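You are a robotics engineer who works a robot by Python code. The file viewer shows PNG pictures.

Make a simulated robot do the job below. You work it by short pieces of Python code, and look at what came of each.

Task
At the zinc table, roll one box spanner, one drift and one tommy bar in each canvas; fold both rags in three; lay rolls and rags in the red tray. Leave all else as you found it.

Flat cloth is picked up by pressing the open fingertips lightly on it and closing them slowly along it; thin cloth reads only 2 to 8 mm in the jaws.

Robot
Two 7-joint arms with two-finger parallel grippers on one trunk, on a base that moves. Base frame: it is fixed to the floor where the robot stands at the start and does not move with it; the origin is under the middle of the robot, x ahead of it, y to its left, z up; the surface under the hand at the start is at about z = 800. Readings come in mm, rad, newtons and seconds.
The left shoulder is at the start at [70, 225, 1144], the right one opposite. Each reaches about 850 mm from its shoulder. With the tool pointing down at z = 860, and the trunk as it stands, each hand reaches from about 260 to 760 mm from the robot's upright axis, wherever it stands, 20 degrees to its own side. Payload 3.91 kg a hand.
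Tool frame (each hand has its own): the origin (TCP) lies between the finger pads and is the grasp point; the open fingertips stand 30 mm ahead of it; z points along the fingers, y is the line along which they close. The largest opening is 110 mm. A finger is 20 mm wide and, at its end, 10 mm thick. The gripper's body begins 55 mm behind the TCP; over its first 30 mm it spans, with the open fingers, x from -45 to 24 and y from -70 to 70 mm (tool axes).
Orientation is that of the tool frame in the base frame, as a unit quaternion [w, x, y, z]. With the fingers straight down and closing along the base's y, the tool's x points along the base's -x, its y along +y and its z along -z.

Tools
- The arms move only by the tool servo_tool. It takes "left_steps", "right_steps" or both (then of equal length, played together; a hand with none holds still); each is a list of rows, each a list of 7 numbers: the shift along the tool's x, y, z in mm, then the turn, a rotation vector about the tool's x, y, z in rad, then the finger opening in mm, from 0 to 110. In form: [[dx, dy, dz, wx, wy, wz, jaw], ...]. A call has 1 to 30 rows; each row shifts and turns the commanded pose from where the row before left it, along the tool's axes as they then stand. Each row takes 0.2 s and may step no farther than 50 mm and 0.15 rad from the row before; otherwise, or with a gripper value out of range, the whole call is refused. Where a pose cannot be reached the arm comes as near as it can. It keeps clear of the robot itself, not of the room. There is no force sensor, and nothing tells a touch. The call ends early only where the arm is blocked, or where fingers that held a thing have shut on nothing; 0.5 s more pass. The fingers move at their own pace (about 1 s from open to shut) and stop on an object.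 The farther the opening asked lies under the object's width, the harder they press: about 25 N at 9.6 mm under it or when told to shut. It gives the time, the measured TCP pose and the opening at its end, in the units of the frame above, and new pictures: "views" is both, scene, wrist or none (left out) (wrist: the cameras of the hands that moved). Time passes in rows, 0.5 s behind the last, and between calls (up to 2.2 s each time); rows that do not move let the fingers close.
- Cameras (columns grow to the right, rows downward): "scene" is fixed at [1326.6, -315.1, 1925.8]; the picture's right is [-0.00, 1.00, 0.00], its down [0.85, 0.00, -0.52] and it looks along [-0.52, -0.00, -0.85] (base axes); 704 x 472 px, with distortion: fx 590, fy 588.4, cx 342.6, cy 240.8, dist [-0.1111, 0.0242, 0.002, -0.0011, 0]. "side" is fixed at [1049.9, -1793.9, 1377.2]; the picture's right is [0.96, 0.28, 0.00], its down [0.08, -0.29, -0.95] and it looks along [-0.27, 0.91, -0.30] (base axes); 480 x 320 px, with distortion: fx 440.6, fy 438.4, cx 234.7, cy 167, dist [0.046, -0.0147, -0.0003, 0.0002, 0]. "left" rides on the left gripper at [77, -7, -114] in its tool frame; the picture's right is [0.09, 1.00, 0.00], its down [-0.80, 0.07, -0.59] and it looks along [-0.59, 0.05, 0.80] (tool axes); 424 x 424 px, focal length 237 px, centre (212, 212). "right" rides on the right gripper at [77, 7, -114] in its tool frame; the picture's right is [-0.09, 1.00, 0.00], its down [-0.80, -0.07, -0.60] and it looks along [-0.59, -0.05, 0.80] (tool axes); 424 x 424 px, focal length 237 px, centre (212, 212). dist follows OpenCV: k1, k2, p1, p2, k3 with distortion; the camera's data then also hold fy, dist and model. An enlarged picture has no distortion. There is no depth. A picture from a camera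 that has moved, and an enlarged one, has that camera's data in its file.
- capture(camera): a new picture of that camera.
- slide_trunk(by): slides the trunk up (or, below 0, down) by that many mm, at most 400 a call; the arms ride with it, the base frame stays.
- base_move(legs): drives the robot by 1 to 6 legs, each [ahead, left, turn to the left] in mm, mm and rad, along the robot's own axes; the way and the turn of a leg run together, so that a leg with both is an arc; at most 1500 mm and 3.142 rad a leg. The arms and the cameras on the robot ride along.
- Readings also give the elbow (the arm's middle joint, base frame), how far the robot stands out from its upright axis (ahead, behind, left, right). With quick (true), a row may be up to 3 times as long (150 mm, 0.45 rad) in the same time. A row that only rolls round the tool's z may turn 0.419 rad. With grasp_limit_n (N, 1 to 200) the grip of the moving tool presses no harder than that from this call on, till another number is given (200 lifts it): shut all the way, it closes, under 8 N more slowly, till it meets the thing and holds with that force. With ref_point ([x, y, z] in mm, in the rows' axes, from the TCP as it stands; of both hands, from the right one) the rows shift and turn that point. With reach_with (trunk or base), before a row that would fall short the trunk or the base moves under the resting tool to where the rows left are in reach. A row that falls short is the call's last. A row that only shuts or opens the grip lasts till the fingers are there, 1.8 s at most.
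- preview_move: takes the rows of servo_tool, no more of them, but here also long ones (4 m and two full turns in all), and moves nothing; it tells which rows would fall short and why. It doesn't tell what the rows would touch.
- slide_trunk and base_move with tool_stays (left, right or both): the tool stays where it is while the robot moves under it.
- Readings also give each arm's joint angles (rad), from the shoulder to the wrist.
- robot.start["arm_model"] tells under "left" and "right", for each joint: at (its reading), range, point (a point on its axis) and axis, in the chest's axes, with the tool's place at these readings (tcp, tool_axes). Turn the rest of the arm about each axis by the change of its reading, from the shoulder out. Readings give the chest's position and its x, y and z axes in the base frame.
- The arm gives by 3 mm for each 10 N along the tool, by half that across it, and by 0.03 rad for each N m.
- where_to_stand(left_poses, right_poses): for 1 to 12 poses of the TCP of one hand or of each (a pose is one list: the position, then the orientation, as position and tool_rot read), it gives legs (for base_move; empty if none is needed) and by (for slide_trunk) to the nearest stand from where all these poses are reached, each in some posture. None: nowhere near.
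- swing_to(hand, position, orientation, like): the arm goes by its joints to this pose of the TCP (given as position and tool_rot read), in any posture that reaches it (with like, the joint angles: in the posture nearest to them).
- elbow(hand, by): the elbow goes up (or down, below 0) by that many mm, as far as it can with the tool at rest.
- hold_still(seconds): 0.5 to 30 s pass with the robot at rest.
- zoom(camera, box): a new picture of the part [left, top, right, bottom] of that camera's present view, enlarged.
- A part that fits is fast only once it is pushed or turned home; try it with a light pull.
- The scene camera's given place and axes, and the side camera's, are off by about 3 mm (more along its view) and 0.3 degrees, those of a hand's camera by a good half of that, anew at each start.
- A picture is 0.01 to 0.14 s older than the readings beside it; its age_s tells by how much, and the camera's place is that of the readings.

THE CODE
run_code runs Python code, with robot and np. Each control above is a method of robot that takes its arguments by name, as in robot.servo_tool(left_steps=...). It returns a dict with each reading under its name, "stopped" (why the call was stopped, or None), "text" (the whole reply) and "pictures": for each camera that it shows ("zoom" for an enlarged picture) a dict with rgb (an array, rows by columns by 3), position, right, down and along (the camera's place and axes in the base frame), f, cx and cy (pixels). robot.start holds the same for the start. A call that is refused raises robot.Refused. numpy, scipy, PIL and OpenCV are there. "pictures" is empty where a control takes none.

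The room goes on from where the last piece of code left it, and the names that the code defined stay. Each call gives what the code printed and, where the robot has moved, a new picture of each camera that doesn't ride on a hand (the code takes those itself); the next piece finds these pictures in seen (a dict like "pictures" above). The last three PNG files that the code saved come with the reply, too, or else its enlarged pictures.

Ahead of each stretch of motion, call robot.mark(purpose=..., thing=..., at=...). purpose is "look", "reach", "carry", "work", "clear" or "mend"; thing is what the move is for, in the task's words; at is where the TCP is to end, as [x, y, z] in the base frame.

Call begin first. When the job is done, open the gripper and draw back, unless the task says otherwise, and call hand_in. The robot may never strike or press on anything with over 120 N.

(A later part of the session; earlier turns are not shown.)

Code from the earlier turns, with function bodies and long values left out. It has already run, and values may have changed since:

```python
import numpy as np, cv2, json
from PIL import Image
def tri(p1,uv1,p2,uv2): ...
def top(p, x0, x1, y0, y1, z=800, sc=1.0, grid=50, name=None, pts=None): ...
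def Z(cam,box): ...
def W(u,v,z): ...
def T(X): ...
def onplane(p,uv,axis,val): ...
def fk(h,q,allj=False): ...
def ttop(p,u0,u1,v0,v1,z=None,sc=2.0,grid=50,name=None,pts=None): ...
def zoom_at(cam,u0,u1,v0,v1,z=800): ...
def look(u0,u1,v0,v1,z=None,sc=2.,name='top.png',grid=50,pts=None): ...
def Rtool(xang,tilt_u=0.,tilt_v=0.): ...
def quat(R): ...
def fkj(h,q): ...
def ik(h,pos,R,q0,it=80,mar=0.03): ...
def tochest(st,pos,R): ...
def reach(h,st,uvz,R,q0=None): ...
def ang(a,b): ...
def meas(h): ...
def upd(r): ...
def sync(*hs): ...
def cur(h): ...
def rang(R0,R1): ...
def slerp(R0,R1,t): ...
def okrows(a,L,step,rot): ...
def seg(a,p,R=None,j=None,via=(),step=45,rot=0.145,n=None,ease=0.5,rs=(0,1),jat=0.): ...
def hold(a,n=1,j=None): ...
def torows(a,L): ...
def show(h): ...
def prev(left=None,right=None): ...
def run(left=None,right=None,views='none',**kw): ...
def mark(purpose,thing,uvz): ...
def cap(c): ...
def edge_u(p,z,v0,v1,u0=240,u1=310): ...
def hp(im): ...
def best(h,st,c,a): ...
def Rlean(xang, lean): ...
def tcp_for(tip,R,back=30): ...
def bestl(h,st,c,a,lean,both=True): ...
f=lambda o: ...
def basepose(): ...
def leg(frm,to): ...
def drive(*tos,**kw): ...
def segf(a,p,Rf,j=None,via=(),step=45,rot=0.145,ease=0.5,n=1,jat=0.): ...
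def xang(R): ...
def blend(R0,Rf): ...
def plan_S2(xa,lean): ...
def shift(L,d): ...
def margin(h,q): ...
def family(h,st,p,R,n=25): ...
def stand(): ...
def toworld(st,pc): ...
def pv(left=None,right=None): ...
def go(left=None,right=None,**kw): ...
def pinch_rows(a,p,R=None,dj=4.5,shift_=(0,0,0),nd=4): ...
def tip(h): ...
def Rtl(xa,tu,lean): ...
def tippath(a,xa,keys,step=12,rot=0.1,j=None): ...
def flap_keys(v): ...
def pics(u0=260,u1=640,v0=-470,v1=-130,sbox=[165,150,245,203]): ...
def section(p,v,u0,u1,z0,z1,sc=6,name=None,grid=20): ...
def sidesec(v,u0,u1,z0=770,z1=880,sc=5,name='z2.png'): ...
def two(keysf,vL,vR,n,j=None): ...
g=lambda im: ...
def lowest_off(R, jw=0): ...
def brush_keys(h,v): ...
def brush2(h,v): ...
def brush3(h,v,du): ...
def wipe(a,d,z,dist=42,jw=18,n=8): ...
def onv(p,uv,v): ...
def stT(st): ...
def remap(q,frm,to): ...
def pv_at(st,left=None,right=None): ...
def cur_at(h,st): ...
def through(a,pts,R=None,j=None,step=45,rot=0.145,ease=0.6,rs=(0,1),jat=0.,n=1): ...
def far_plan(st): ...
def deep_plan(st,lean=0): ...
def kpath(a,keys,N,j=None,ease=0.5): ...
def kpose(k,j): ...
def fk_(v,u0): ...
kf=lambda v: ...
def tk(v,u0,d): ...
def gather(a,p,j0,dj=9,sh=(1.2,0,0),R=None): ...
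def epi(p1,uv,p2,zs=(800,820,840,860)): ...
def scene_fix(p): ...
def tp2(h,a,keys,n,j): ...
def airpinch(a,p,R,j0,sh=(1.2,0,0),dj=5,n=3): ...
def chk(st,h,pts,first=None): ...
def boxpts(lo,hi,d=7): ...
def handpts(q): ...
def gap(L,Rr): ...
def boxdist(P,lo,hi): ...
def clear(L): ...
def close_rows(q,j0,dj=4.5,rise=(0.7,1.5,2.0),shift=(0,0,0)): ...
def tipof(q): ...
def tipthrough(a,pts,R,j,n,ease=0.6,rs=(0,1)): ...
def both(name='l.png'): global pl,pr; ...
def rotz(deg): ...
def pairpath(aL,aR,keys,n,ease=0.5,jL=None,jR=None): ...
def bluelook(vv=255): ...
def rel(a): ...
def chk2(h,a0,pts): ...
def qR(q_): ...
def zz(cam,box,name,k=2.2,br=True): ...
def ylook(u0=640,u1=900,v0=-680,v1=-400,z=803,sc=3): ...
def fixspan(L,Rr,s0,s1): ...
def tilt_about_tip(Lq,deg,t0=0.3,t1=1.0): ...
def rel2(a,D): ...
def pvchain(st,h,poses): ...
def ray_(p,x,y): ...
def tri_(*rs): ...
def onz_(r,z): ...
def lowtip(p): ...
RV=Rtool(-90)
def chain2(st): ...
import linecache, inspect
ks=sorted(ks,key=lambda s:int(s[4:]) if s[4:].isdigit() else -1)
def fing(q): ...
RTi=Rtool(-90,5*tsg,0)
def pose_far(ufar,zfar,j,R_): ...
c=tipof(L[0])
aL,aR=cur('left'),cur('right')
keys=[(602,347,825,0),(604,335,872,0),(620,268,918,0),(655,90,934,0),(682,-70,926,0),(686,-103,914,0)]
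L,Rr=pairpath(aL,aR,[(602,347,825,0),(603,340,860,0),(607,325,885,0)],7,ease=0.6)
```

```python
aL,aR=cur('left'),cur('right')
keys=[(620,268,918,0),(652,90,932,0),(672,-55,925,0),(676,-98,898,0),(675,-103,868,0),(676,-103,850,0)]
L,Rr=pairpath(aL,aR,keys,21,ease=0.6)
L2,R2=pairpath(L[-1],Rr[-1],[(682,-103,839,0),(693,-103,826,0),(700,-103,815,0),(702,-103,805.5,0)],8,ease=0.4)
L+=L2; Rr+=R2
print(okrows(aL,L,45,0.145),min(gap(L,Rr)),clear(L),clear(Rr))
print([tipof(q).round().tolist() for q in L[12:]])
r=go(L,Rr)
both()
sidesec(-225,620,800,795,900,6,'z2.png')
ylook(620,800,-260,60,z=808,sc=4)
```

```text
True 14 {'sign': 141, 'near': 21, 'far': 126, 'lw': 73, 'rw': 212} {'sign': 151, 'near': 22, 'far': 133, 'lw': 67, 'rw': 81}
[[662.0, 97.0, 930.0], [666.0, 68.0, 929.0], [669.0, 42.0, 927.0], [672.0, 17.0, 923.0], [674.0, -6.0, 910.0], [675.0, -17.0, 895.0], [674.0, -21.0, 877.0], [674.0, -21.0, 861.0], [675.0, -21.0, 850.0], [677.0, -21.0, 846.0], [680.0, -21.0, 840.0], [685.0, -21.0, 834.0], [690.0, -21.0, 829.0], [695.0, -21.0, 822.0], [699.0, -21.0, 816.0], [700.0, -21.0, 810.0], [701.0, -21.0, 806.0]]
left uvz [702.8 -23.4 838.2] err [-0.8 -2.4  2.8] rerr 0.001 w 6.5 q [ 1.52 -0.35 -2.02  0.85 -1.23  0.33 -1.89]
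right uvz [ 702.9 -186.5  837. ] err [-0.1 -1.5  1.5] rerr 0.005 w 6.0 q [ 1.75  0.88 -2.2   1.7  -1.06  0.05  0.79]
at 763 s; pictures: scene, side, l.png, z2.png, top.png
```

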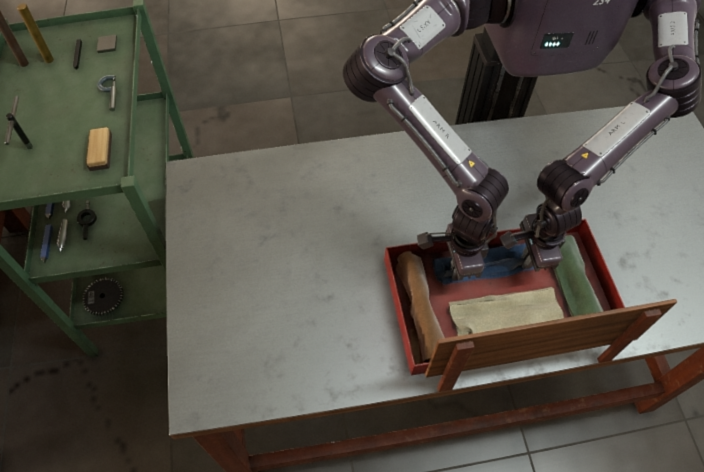

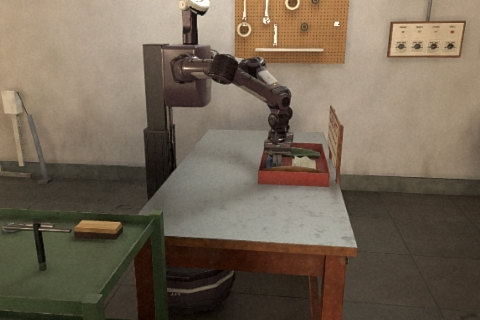

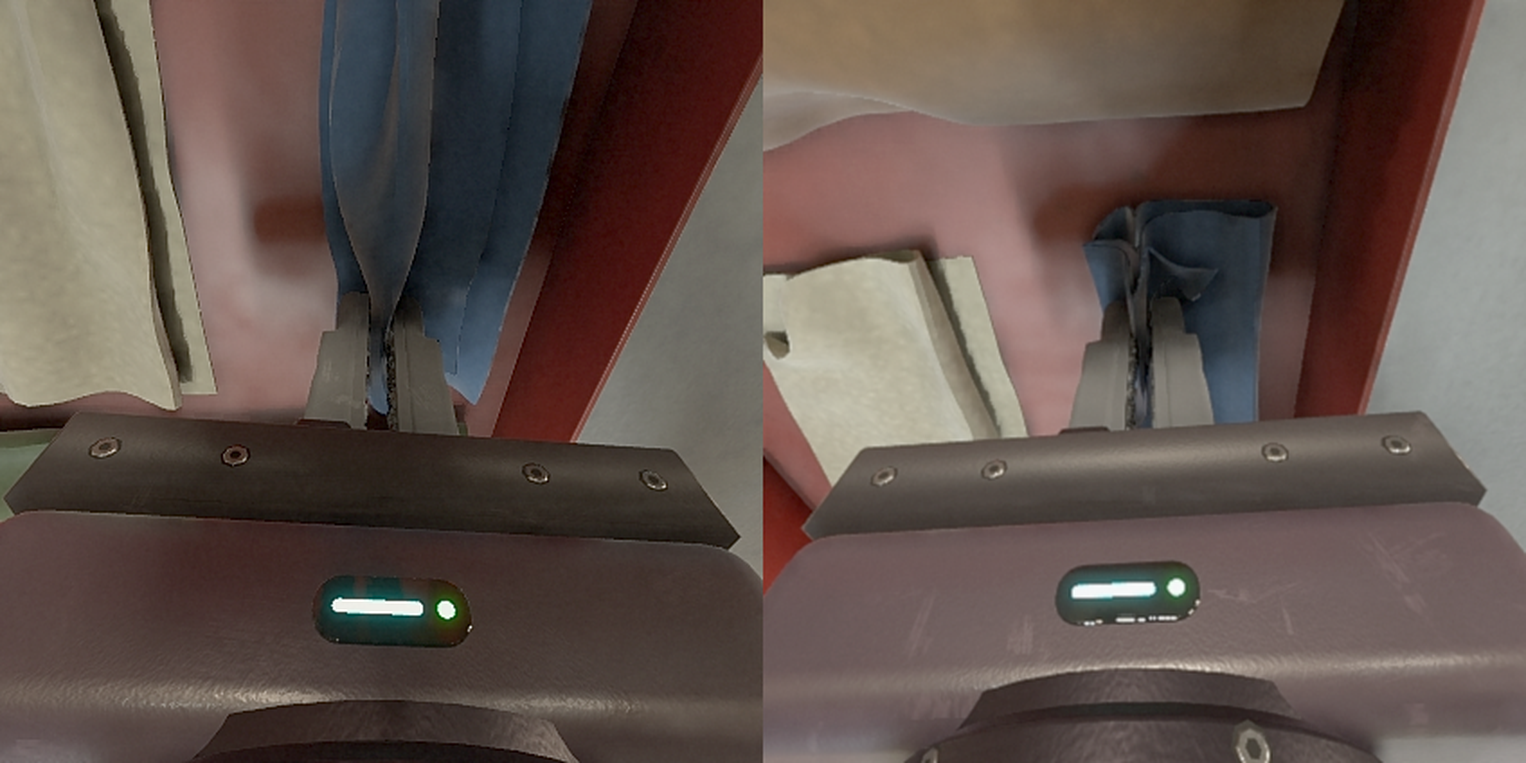

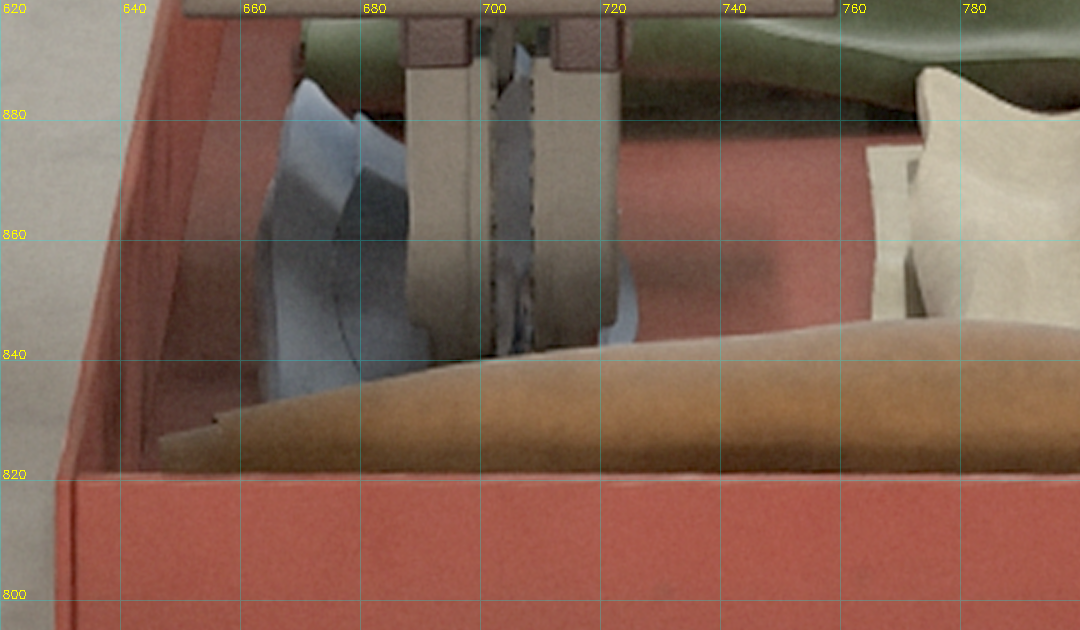

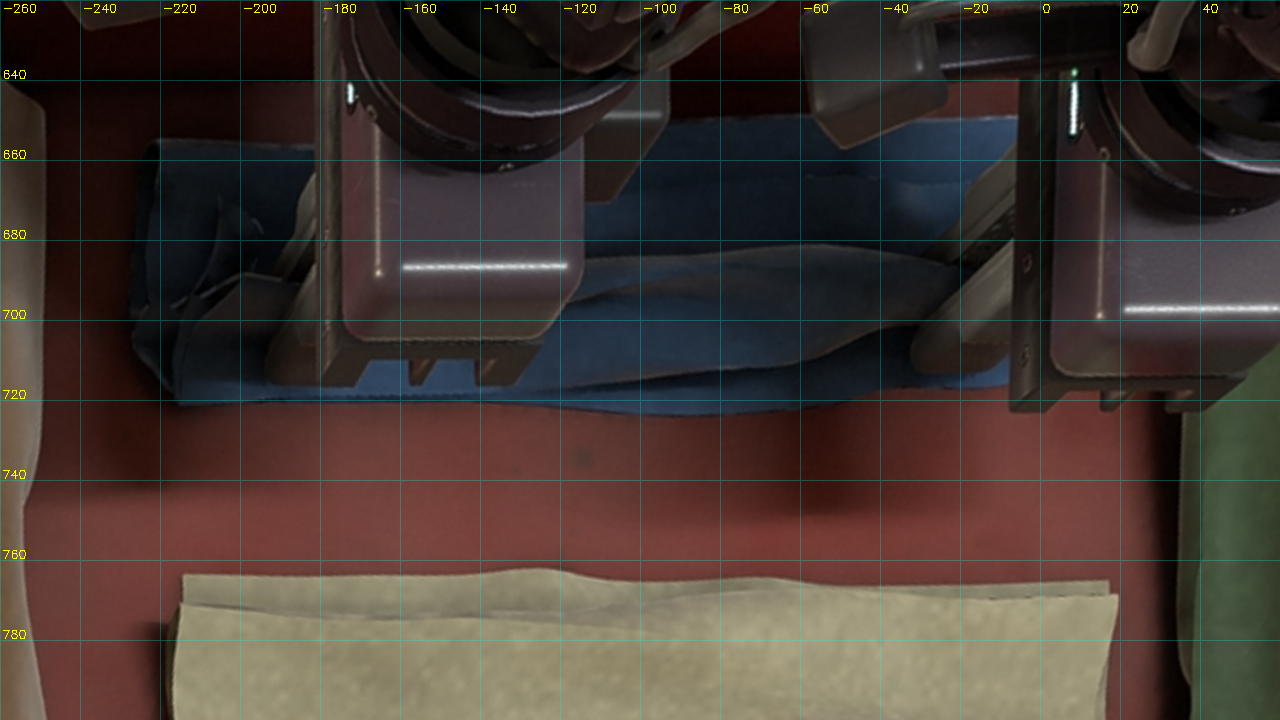

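```python
aL,aR=cur('left'),cur('right')
L=[];Rr=[]
N=9
for i in range(1,N+1):
    t=i/N
    jl=6.5+42*t if i>1 else 12.; jr=6+46*t if i>1 else 12.
    L.append((aL[0]+[18*t,0,0.8*t],aL[1],float(jl))); Rr.append((aR[0]+[13*t,0,0],aR[1],float(jr)))
ql,qr=L[-1],Rr[-1]
for dz in (0,5,18,40,62):
    L.append((ql[0]+[0,0,dz],ql[1],ql[2])); Rr.append((qr[0]+[0,0,dz],qr[1],qr[2]))
print(min(gap(L,Rr)),clear(L),clear(Rr))
mark('clear','blue rag',Rr[-1][0])
r=go(L,Rr)
both()
ylook(620,800,-260,60,z=808,sc=4)
zr=zz('right',[100,120,330,300],'z1.png',k=1.6)
```

```text
14 {'sign': 123, 'near': 39, 'far': 109, 'lw': 106, 'rw': 212} {'sign': 138, 'near': 33, 'far': 120, 'lw': 269, 'rw': 81}
left uvz [710.8 -21.5 898.1] err [-10.8  -0.5  -0.1] rerr 0.006 w 48.5 q [ 1.67 -0.32 -1.98  0.93 -1.29  0.42 -1.86]
right uvz [ 716.  -184.6  896.9] err [-0.   0.4 -0.6] rerr 0.004 w 51.6 q [ 1.88  0.89 -2.17  1.72 -1.19  0.13  0.8 ]
at 767 s; pictures: scene, side, l.png, top.png, z1.png
```

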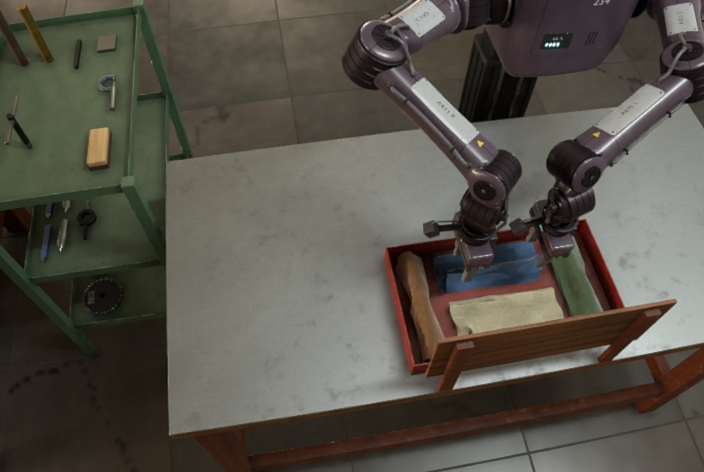

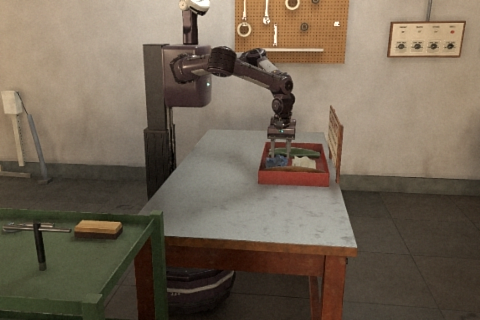

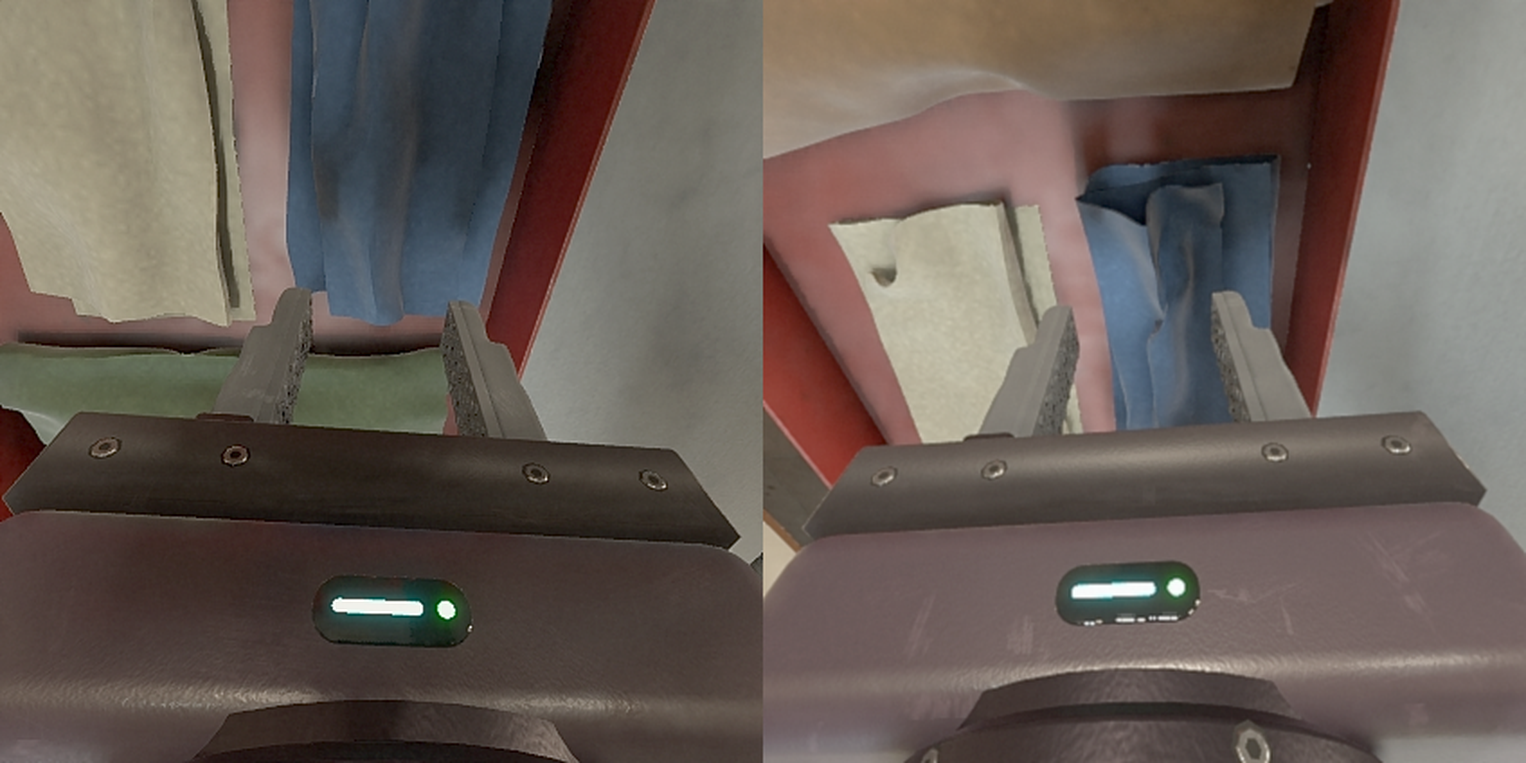

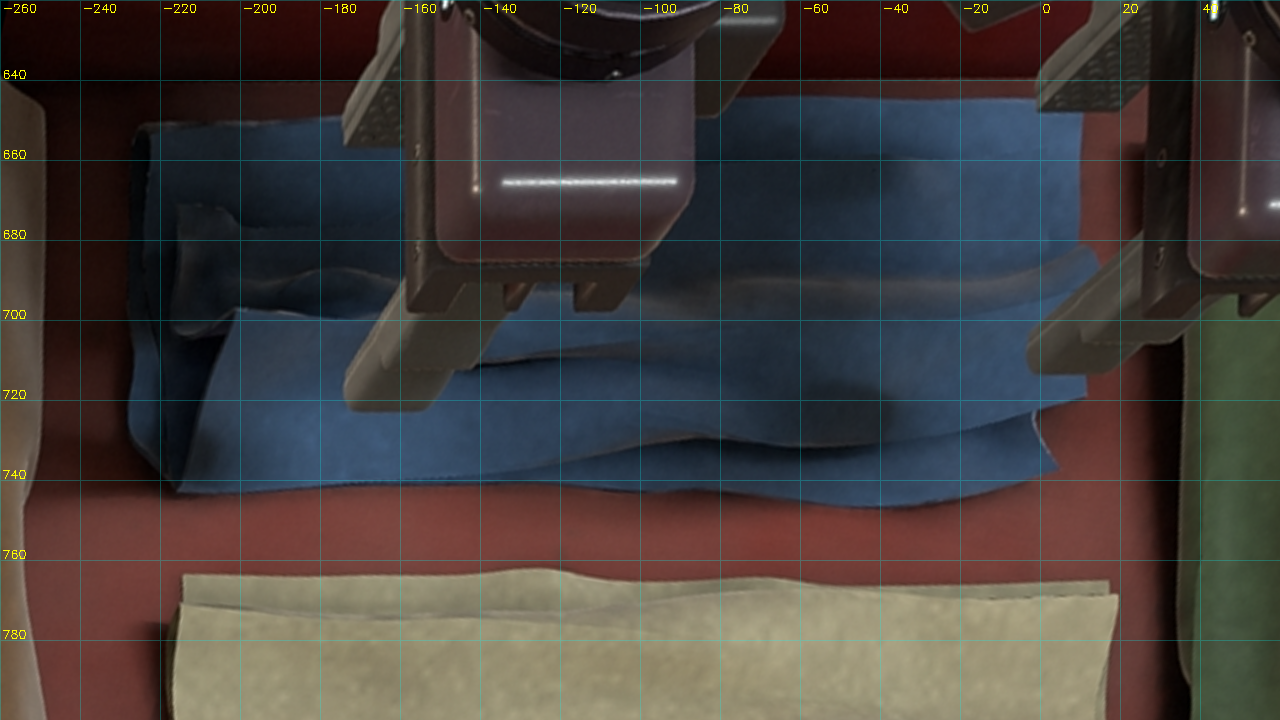

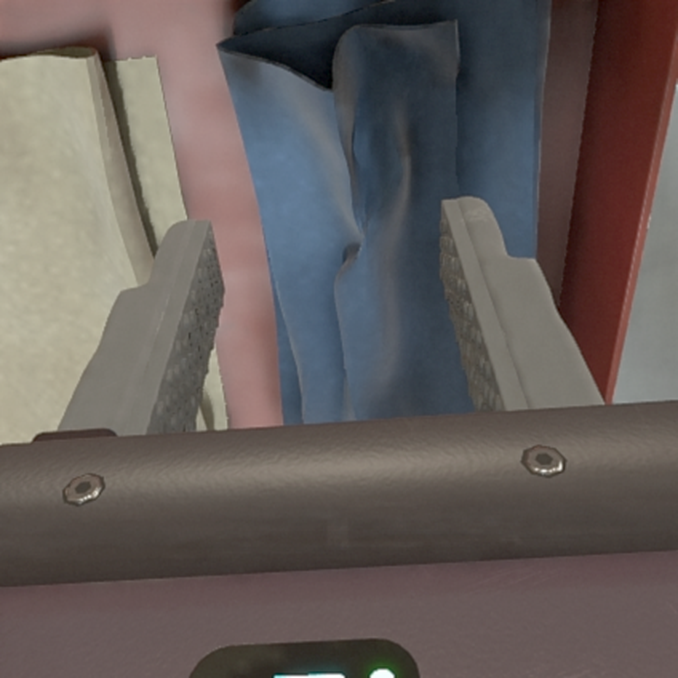

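```python
print(r['text'][:1500])
sync(); print(cur('left')[0],cur('right')[0],stand())
zr=zz('right',[165,70,305,210],'z1.png',k=2.4)
sidesec(-215,630,790,795,900,8,'z2.png')
zz('scene',[425,240,505,305],'z3.png',k=2.4)
```

```text
clock: 767.4
left_position: [705.0, 93.4, 898.1]
left_tool_rot: [0.032, 0.761, -0.647, -0.031]
left_width: 48.5
left_joint angles: [1.672, -0.325, -1.984, 0.929, -1.29, 0.422, -1.862]
left_elbow: [535.0, 309.0, 1236.0]
right_position: [736.4, -66.7, 896.9]
right_tool_rot: [0.001, 0.761, -0.649, -0.001]
right_width: 51.6
right_joint angles: [1.876, 0.89, -2.166, 1.723, -1.192, 0.133, 0.801]
right_elbow: [543.0, -257.0, 1266.0]
left joints allow a turn about the tool's z of: [1.047, -4.887]
right joints allow a turn about the tool's z of: [2.269, -3.84]
trunk travel left (down, up): [-711.0, 229.0]
robot x, y, heading: [207.7, 143.0, 0.158]
stands out: [550.0, 260.0, 290.0, 530.0]
chest position: [215.7, 141.5, 1215.5]
chest axes: [[0.9873, 0.159, -0.0046], [-0.159, 0.9873, 0.0021], [0.0048, -0.0013, 1.0]]
[710.83390894 -21.53401733 898.1       ] [ 715.99987463 -184.60235515  896.9       ] (np.float64(228.0), np.float64(107.6), np.float64(-0.23), np.float64(71.5))
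at 767 s; pictures: z1.png, z2.png, z3.png
```

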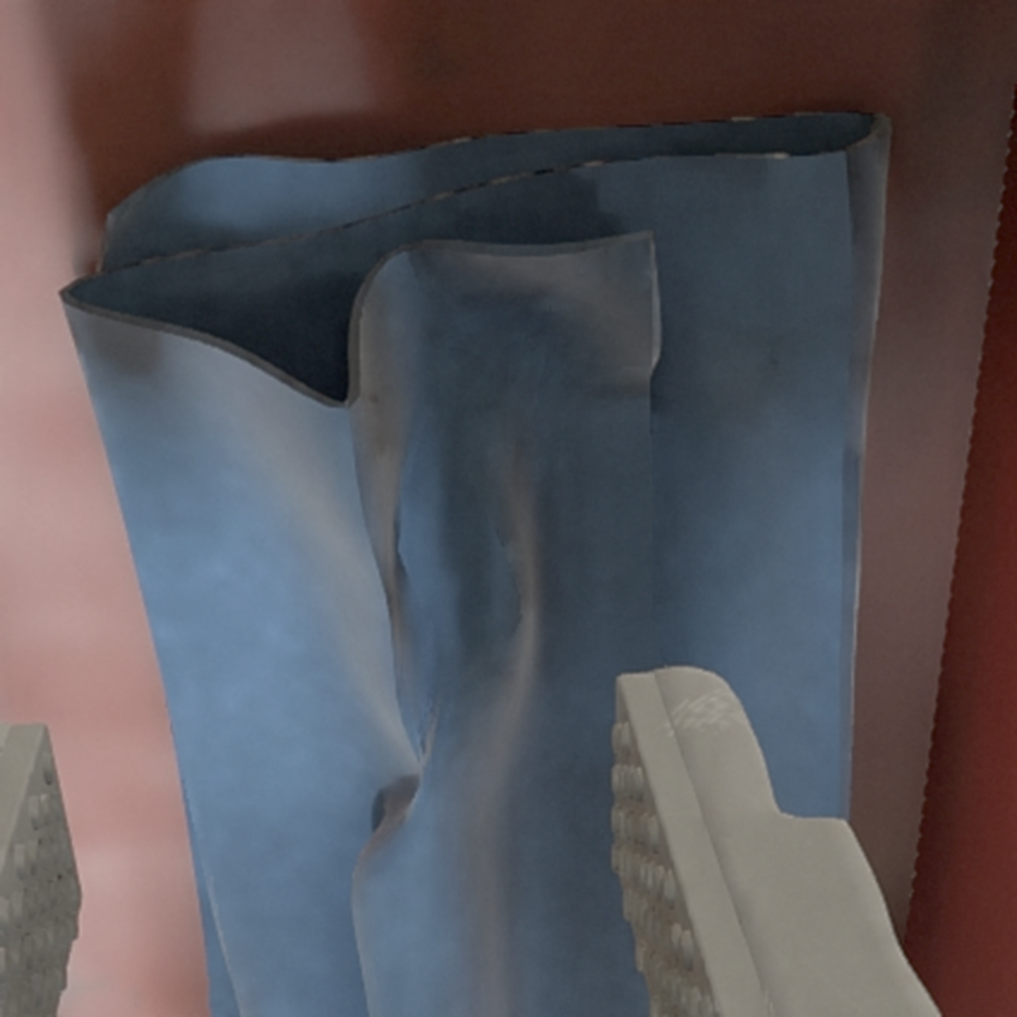

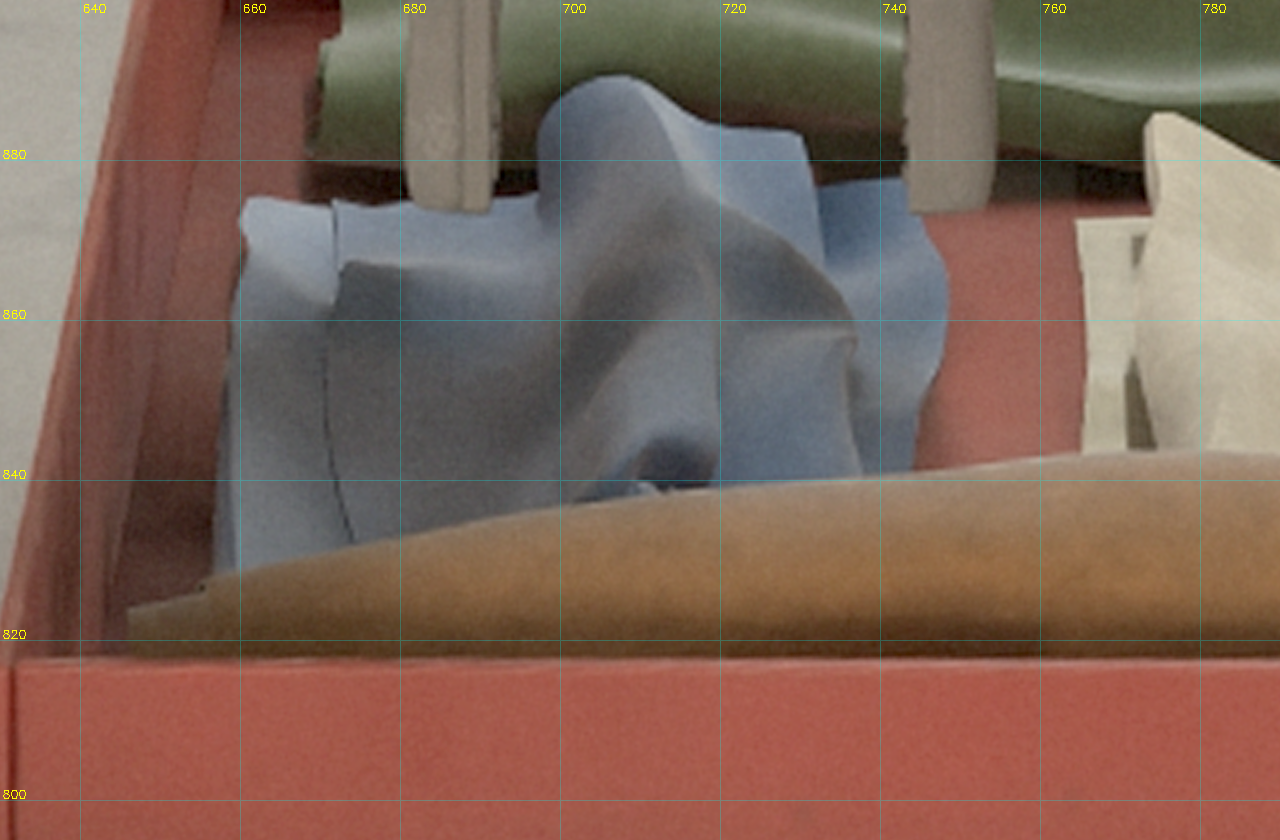

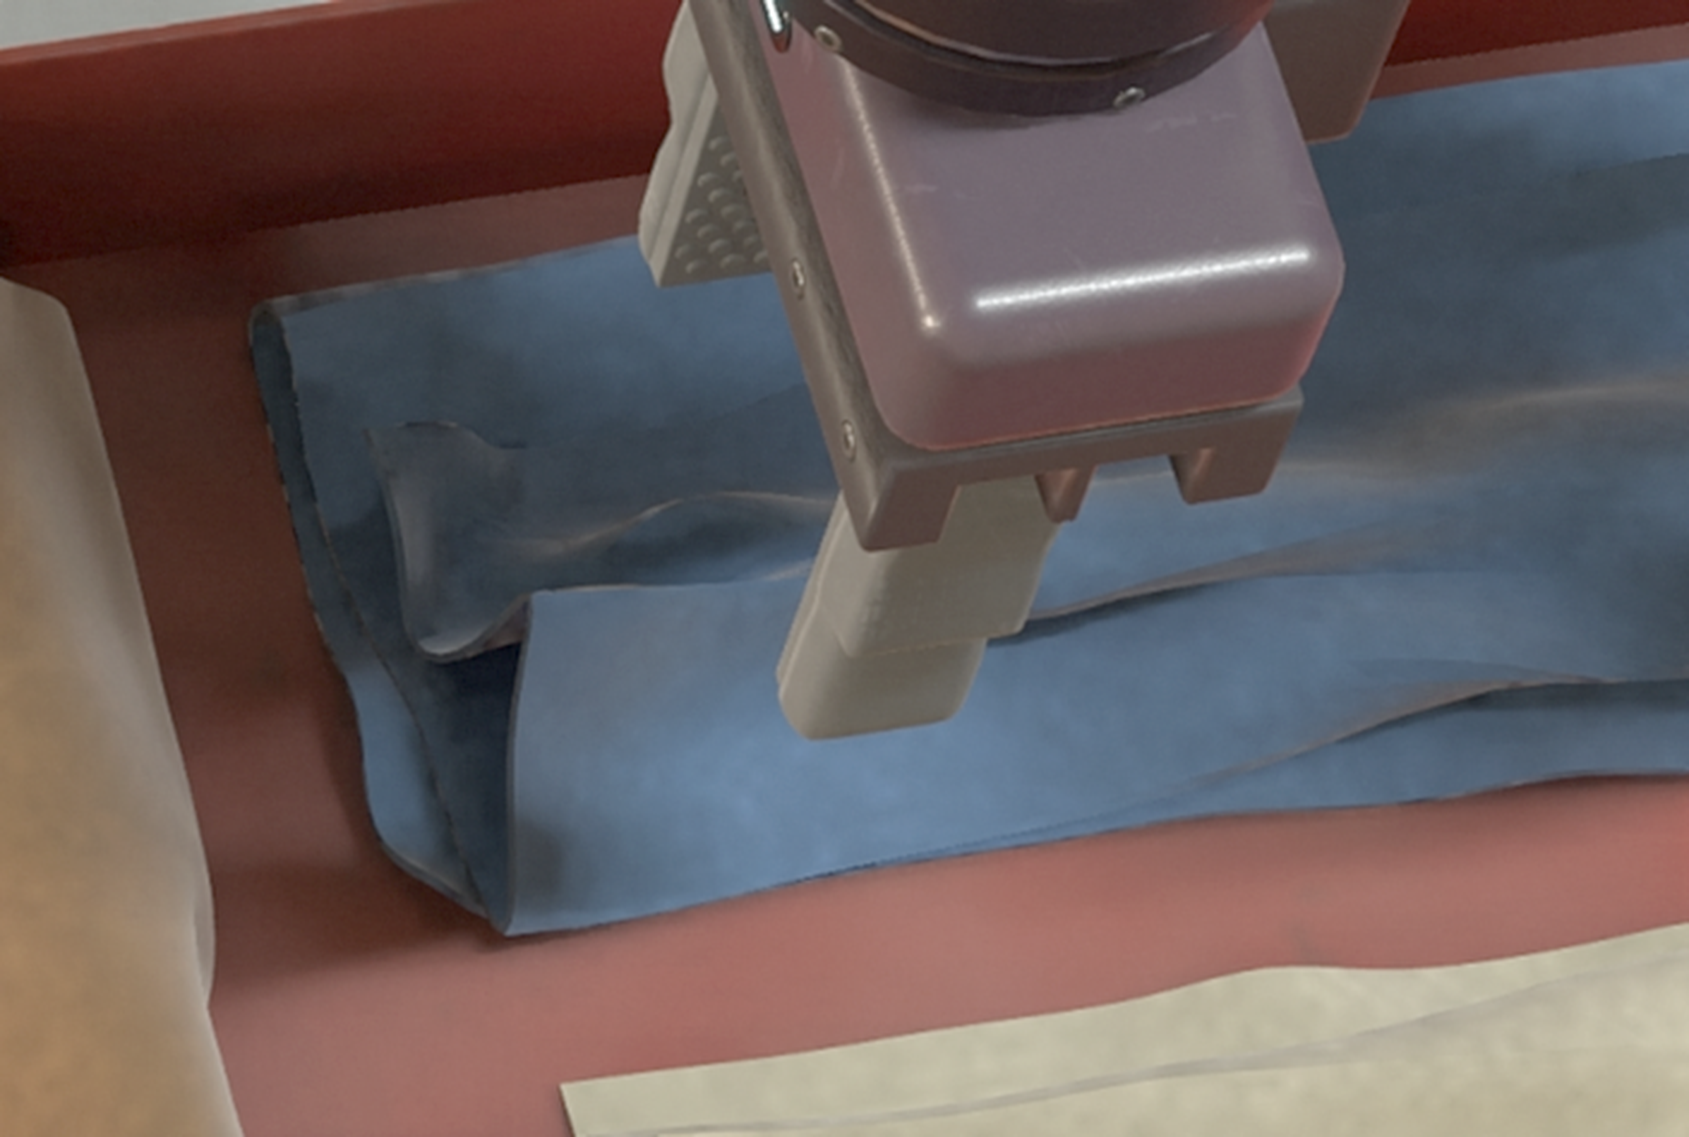

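```python
am=robot.start['arm_model']['left']
print(am if not isinstance(am,dict) else {k:(v if k!='joints' else [j['range'] for j in v]) for k,v in am.items()})
print(r.get('stopped'))
print(robot.preview_move(left_steps=[[0,0,0,0,0,0,48.5]])['text'])
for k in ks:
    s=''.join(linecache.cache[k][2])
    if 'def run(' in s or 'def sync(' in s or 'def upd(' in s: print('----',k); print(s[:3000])
```

```text
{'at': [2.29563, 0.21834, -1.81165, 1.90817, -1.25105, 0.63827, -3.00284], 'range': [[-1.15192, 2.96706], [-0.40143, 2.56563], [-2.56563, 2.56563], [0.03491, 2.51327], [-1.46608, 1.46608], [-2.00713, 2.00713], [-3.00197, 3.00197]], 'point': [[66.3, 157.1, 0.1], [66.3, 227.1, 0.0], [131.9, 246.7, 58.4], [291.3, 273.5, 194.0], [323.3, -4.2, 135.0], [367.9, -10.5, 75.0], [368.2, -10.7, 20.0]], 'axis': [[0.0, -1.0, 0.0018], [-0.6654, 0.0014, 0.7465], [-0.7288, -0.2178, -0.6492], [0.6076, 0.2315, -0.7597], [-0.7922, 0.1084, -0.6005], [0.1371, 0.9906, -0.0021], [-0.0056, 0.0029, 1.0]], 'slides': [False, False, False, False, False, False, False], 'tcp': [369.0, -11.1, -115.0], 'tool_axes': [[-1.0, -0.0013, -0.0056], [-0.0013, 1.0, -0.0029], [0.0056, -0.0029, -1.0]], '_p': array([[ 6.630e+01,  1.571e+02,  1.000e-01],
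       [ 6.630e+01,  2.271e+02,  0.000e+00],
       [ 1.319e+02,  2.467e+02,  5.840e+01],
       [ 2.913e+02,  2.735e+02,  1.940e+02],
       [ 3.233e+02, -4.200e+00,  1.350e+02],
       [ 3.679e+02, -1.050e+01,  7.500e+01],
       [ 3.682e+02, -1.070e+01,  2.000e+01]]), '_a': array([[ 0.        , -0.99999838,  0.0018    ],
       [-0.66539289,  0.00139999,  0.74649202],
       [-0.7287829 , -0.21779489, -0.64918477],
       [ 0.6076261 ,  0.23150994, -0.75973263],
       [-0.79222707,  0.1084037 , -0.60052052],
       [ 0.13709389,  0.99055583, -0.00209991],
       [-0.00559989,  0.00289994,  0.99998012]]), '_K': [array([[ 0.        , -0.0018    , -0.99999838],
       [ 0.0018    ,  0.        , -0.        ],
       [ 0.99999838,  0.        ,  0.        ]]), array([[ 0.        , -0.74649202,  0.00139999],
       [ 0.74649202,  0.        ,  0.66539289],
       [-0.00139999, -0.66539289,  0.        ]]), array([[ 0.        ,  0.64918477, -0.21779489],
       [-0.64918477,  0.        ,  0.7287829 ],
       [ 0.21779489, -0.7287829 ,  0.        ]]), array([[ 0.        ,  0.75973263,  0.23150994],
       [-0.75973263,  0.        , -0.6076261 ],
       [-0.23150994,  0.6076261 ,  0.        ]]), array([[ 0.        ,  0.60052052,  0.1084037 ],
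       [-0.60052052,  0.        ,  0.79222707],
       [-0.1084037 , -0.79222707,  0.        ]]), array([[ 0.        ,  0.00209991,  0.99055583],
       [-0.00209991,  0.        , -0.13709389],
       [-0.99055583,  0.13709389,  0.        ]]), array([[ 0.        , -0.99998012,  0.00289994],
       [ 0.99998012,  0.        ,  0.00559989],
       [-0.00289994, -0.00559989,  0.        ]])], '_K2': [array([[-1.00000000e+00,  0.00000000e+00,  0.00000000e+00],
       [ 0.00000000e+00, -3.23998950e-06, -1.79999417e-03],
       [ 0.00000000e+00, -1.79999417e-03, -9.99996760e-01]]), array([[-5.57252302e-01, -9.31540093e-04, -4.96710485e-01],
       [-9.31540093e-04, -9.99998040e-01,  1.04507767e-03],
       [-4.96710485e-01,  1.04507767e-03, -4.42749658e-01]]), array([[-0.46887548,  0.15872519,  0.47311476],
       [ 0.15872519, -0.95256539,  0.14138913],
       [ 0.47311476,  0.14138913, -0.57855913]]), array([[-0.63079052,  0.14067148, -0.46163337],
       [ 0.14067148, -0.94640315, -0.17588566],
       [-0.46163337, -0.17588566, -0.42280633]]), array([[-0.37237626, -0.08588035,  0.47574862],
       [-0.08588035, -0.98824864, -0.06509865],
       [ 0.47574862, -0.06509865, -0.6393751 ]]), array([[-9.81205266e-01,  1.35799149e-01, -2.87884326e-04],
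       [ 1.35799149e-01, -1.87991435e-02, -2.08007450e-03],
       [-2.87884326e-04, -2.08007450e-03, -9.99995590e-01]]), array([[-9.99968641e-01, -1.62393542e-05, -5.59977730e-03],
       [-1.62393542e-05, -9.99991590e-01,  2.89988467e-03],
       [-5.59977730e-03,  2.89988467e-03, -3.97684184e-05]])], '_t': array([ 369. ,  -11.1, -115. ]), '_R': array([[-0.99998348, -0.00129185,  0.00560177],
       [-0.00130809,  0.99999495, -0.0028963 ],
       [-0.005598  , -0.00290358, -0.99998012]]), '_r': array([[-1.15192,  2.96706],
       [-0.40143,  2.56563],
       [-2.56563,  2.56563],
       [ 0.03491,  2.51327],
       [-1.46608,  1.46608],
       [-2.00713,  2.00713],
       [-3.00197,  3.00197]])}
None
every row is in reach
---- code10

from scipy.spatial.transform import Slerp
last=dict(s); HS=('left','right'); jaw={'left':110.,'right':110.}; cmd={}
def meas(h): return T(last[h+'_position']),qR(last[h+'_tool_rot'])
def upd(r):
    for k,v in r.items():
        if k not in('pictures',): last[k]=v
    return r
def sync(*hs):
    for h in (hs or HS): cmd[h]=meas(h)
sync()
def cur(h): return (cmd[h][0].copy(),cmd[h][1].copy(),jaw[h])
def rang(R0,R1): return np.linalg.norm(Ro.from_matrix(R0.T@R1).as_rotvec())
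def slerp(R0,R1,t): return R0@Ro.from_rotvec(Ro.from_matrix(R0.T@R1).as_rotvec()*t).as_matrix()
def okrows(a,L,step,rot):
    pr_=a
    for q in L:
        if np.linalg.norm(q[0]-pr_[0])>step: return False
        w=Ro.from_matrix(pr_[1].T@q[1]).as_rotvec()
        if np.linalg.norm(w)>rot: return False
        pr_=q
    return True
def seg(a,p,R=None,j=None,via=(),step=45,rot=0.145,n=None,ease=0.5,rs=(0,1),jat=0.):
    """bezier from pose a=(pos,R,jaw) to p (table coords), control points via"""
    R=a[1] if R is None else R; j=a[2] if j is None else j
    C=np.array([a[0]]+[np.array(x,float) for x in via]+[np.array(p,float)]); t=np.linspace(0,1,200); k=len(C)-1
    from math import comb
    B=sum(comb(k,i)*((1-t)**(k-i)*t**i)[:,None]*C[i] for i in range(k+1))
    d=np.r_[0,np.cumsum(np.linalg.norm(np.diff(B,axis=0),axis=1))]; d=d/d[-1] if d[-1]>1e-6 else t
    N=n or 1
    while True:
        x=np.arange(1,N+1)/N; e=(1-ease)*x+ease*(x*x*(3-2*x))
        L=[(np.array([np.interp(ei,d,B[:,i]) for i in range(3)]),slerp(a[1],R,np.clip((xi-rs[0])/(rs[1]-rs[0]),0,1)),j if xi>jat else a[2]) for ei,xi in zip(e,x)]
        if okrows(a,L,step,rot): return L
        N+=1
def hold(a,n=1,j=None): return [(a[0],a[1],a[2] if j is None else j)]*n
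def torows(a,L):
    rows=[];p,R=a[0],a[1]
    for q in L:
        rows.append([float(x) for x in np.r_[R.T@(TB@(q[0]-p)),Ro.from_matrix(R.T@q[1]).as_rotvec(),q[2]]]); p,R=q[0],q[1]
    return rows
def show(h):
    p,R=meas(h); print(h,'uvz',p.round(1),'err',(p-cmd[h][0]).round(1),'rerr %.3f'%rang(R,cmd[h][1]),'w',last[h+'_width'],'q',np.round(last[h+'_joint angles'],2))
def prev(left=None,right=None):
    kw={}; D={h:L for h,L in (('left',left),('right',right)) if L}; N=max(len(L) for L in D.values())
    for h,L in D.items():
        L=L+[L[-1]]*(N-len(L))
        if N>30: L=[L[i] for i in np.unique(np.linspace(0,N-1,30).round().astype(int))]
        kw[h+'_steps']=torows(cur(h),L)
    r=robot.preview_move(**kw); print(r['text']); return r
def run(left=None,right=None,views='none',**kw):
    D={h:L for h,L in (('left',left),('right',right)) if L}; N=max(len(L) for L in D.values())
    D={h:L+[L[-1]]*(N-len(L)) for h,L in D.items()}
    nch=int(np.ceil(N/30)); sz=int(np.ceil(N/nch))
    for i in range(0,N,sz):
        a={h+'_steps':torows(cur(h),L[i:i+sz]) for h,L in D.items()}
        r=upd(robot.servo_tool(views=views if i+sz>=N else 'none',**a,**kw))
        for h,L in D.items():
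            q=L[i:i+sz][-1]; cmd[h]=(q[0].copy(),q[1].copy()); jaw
at 767 s; pictures: scene, side
```

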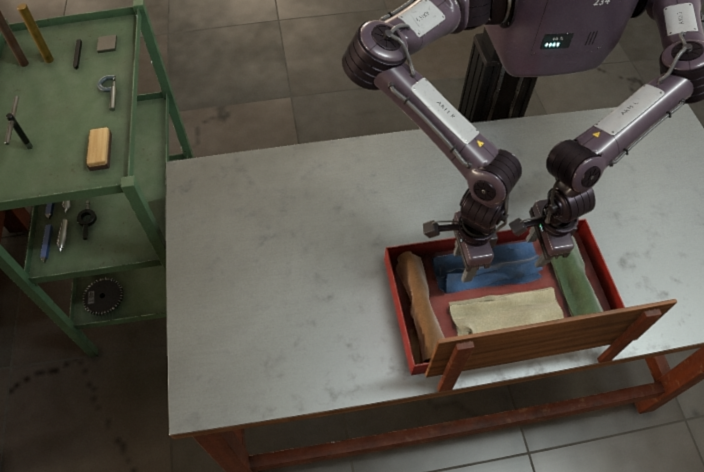

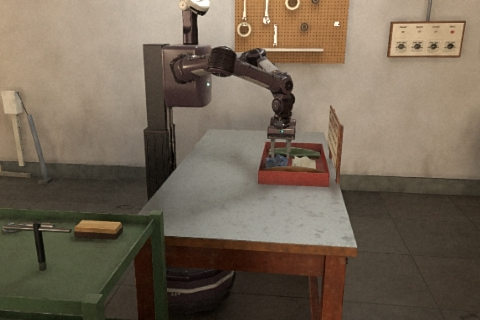

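```python
aL,aR=cur('left'),cur('right')
mark('mend','blue rag',(702,-195,836))
L=seg(aL,(700,-25,858),RV,29,n=4,ease=0.5); Rr=seg(aR,(711.5,-195,866),RV,41,n=4,ease=0.5)
print(min(gap(L,Rr)),clear(L),clear(Rr))
r=go(L,Rr)
ttop(cap('right'),640,770,-250,-140,810,6,10,'t1.png'); ttop(cap('left'),640,770,-90,20,810,6,10,'t2.png')
Image.fromarray(g(np.hstack([np.array(Image.open('t1.png').convert('RGB')),np.array(Image.open('t2.png').convert('RGB'))]))).save('top.png')
both()
sidesec(-110,630,790,795,900,8,'z2.png')
Image.open('top.png').save('top.png')
```

```text
14 {'sign': 139, 'near': 33, 'far': 142, 'lw': 120, 'rw': 218} {'sign': 139, 'near': 39, 'far': 136, 'lw': 282, 'rw': 107}
left uvz [700.2 -24.2 858. ] err [0.2 0.8 0. ] rerr 0.006 w 29.5 q [ 1.61 -0.29 -2.    1.05 -1.19  0.24 -1.76]
right uvz [ 711.7 -195.3  865.8] err [ 0.2 -0.3 -0.2] rerr 0.007 w 40.6 q [ 1.81  0.91 -2.19  1.7  -1.13  0.09  0.76]
at 769 s; pictures: scene, side, l.png, z2.png, top.png
```

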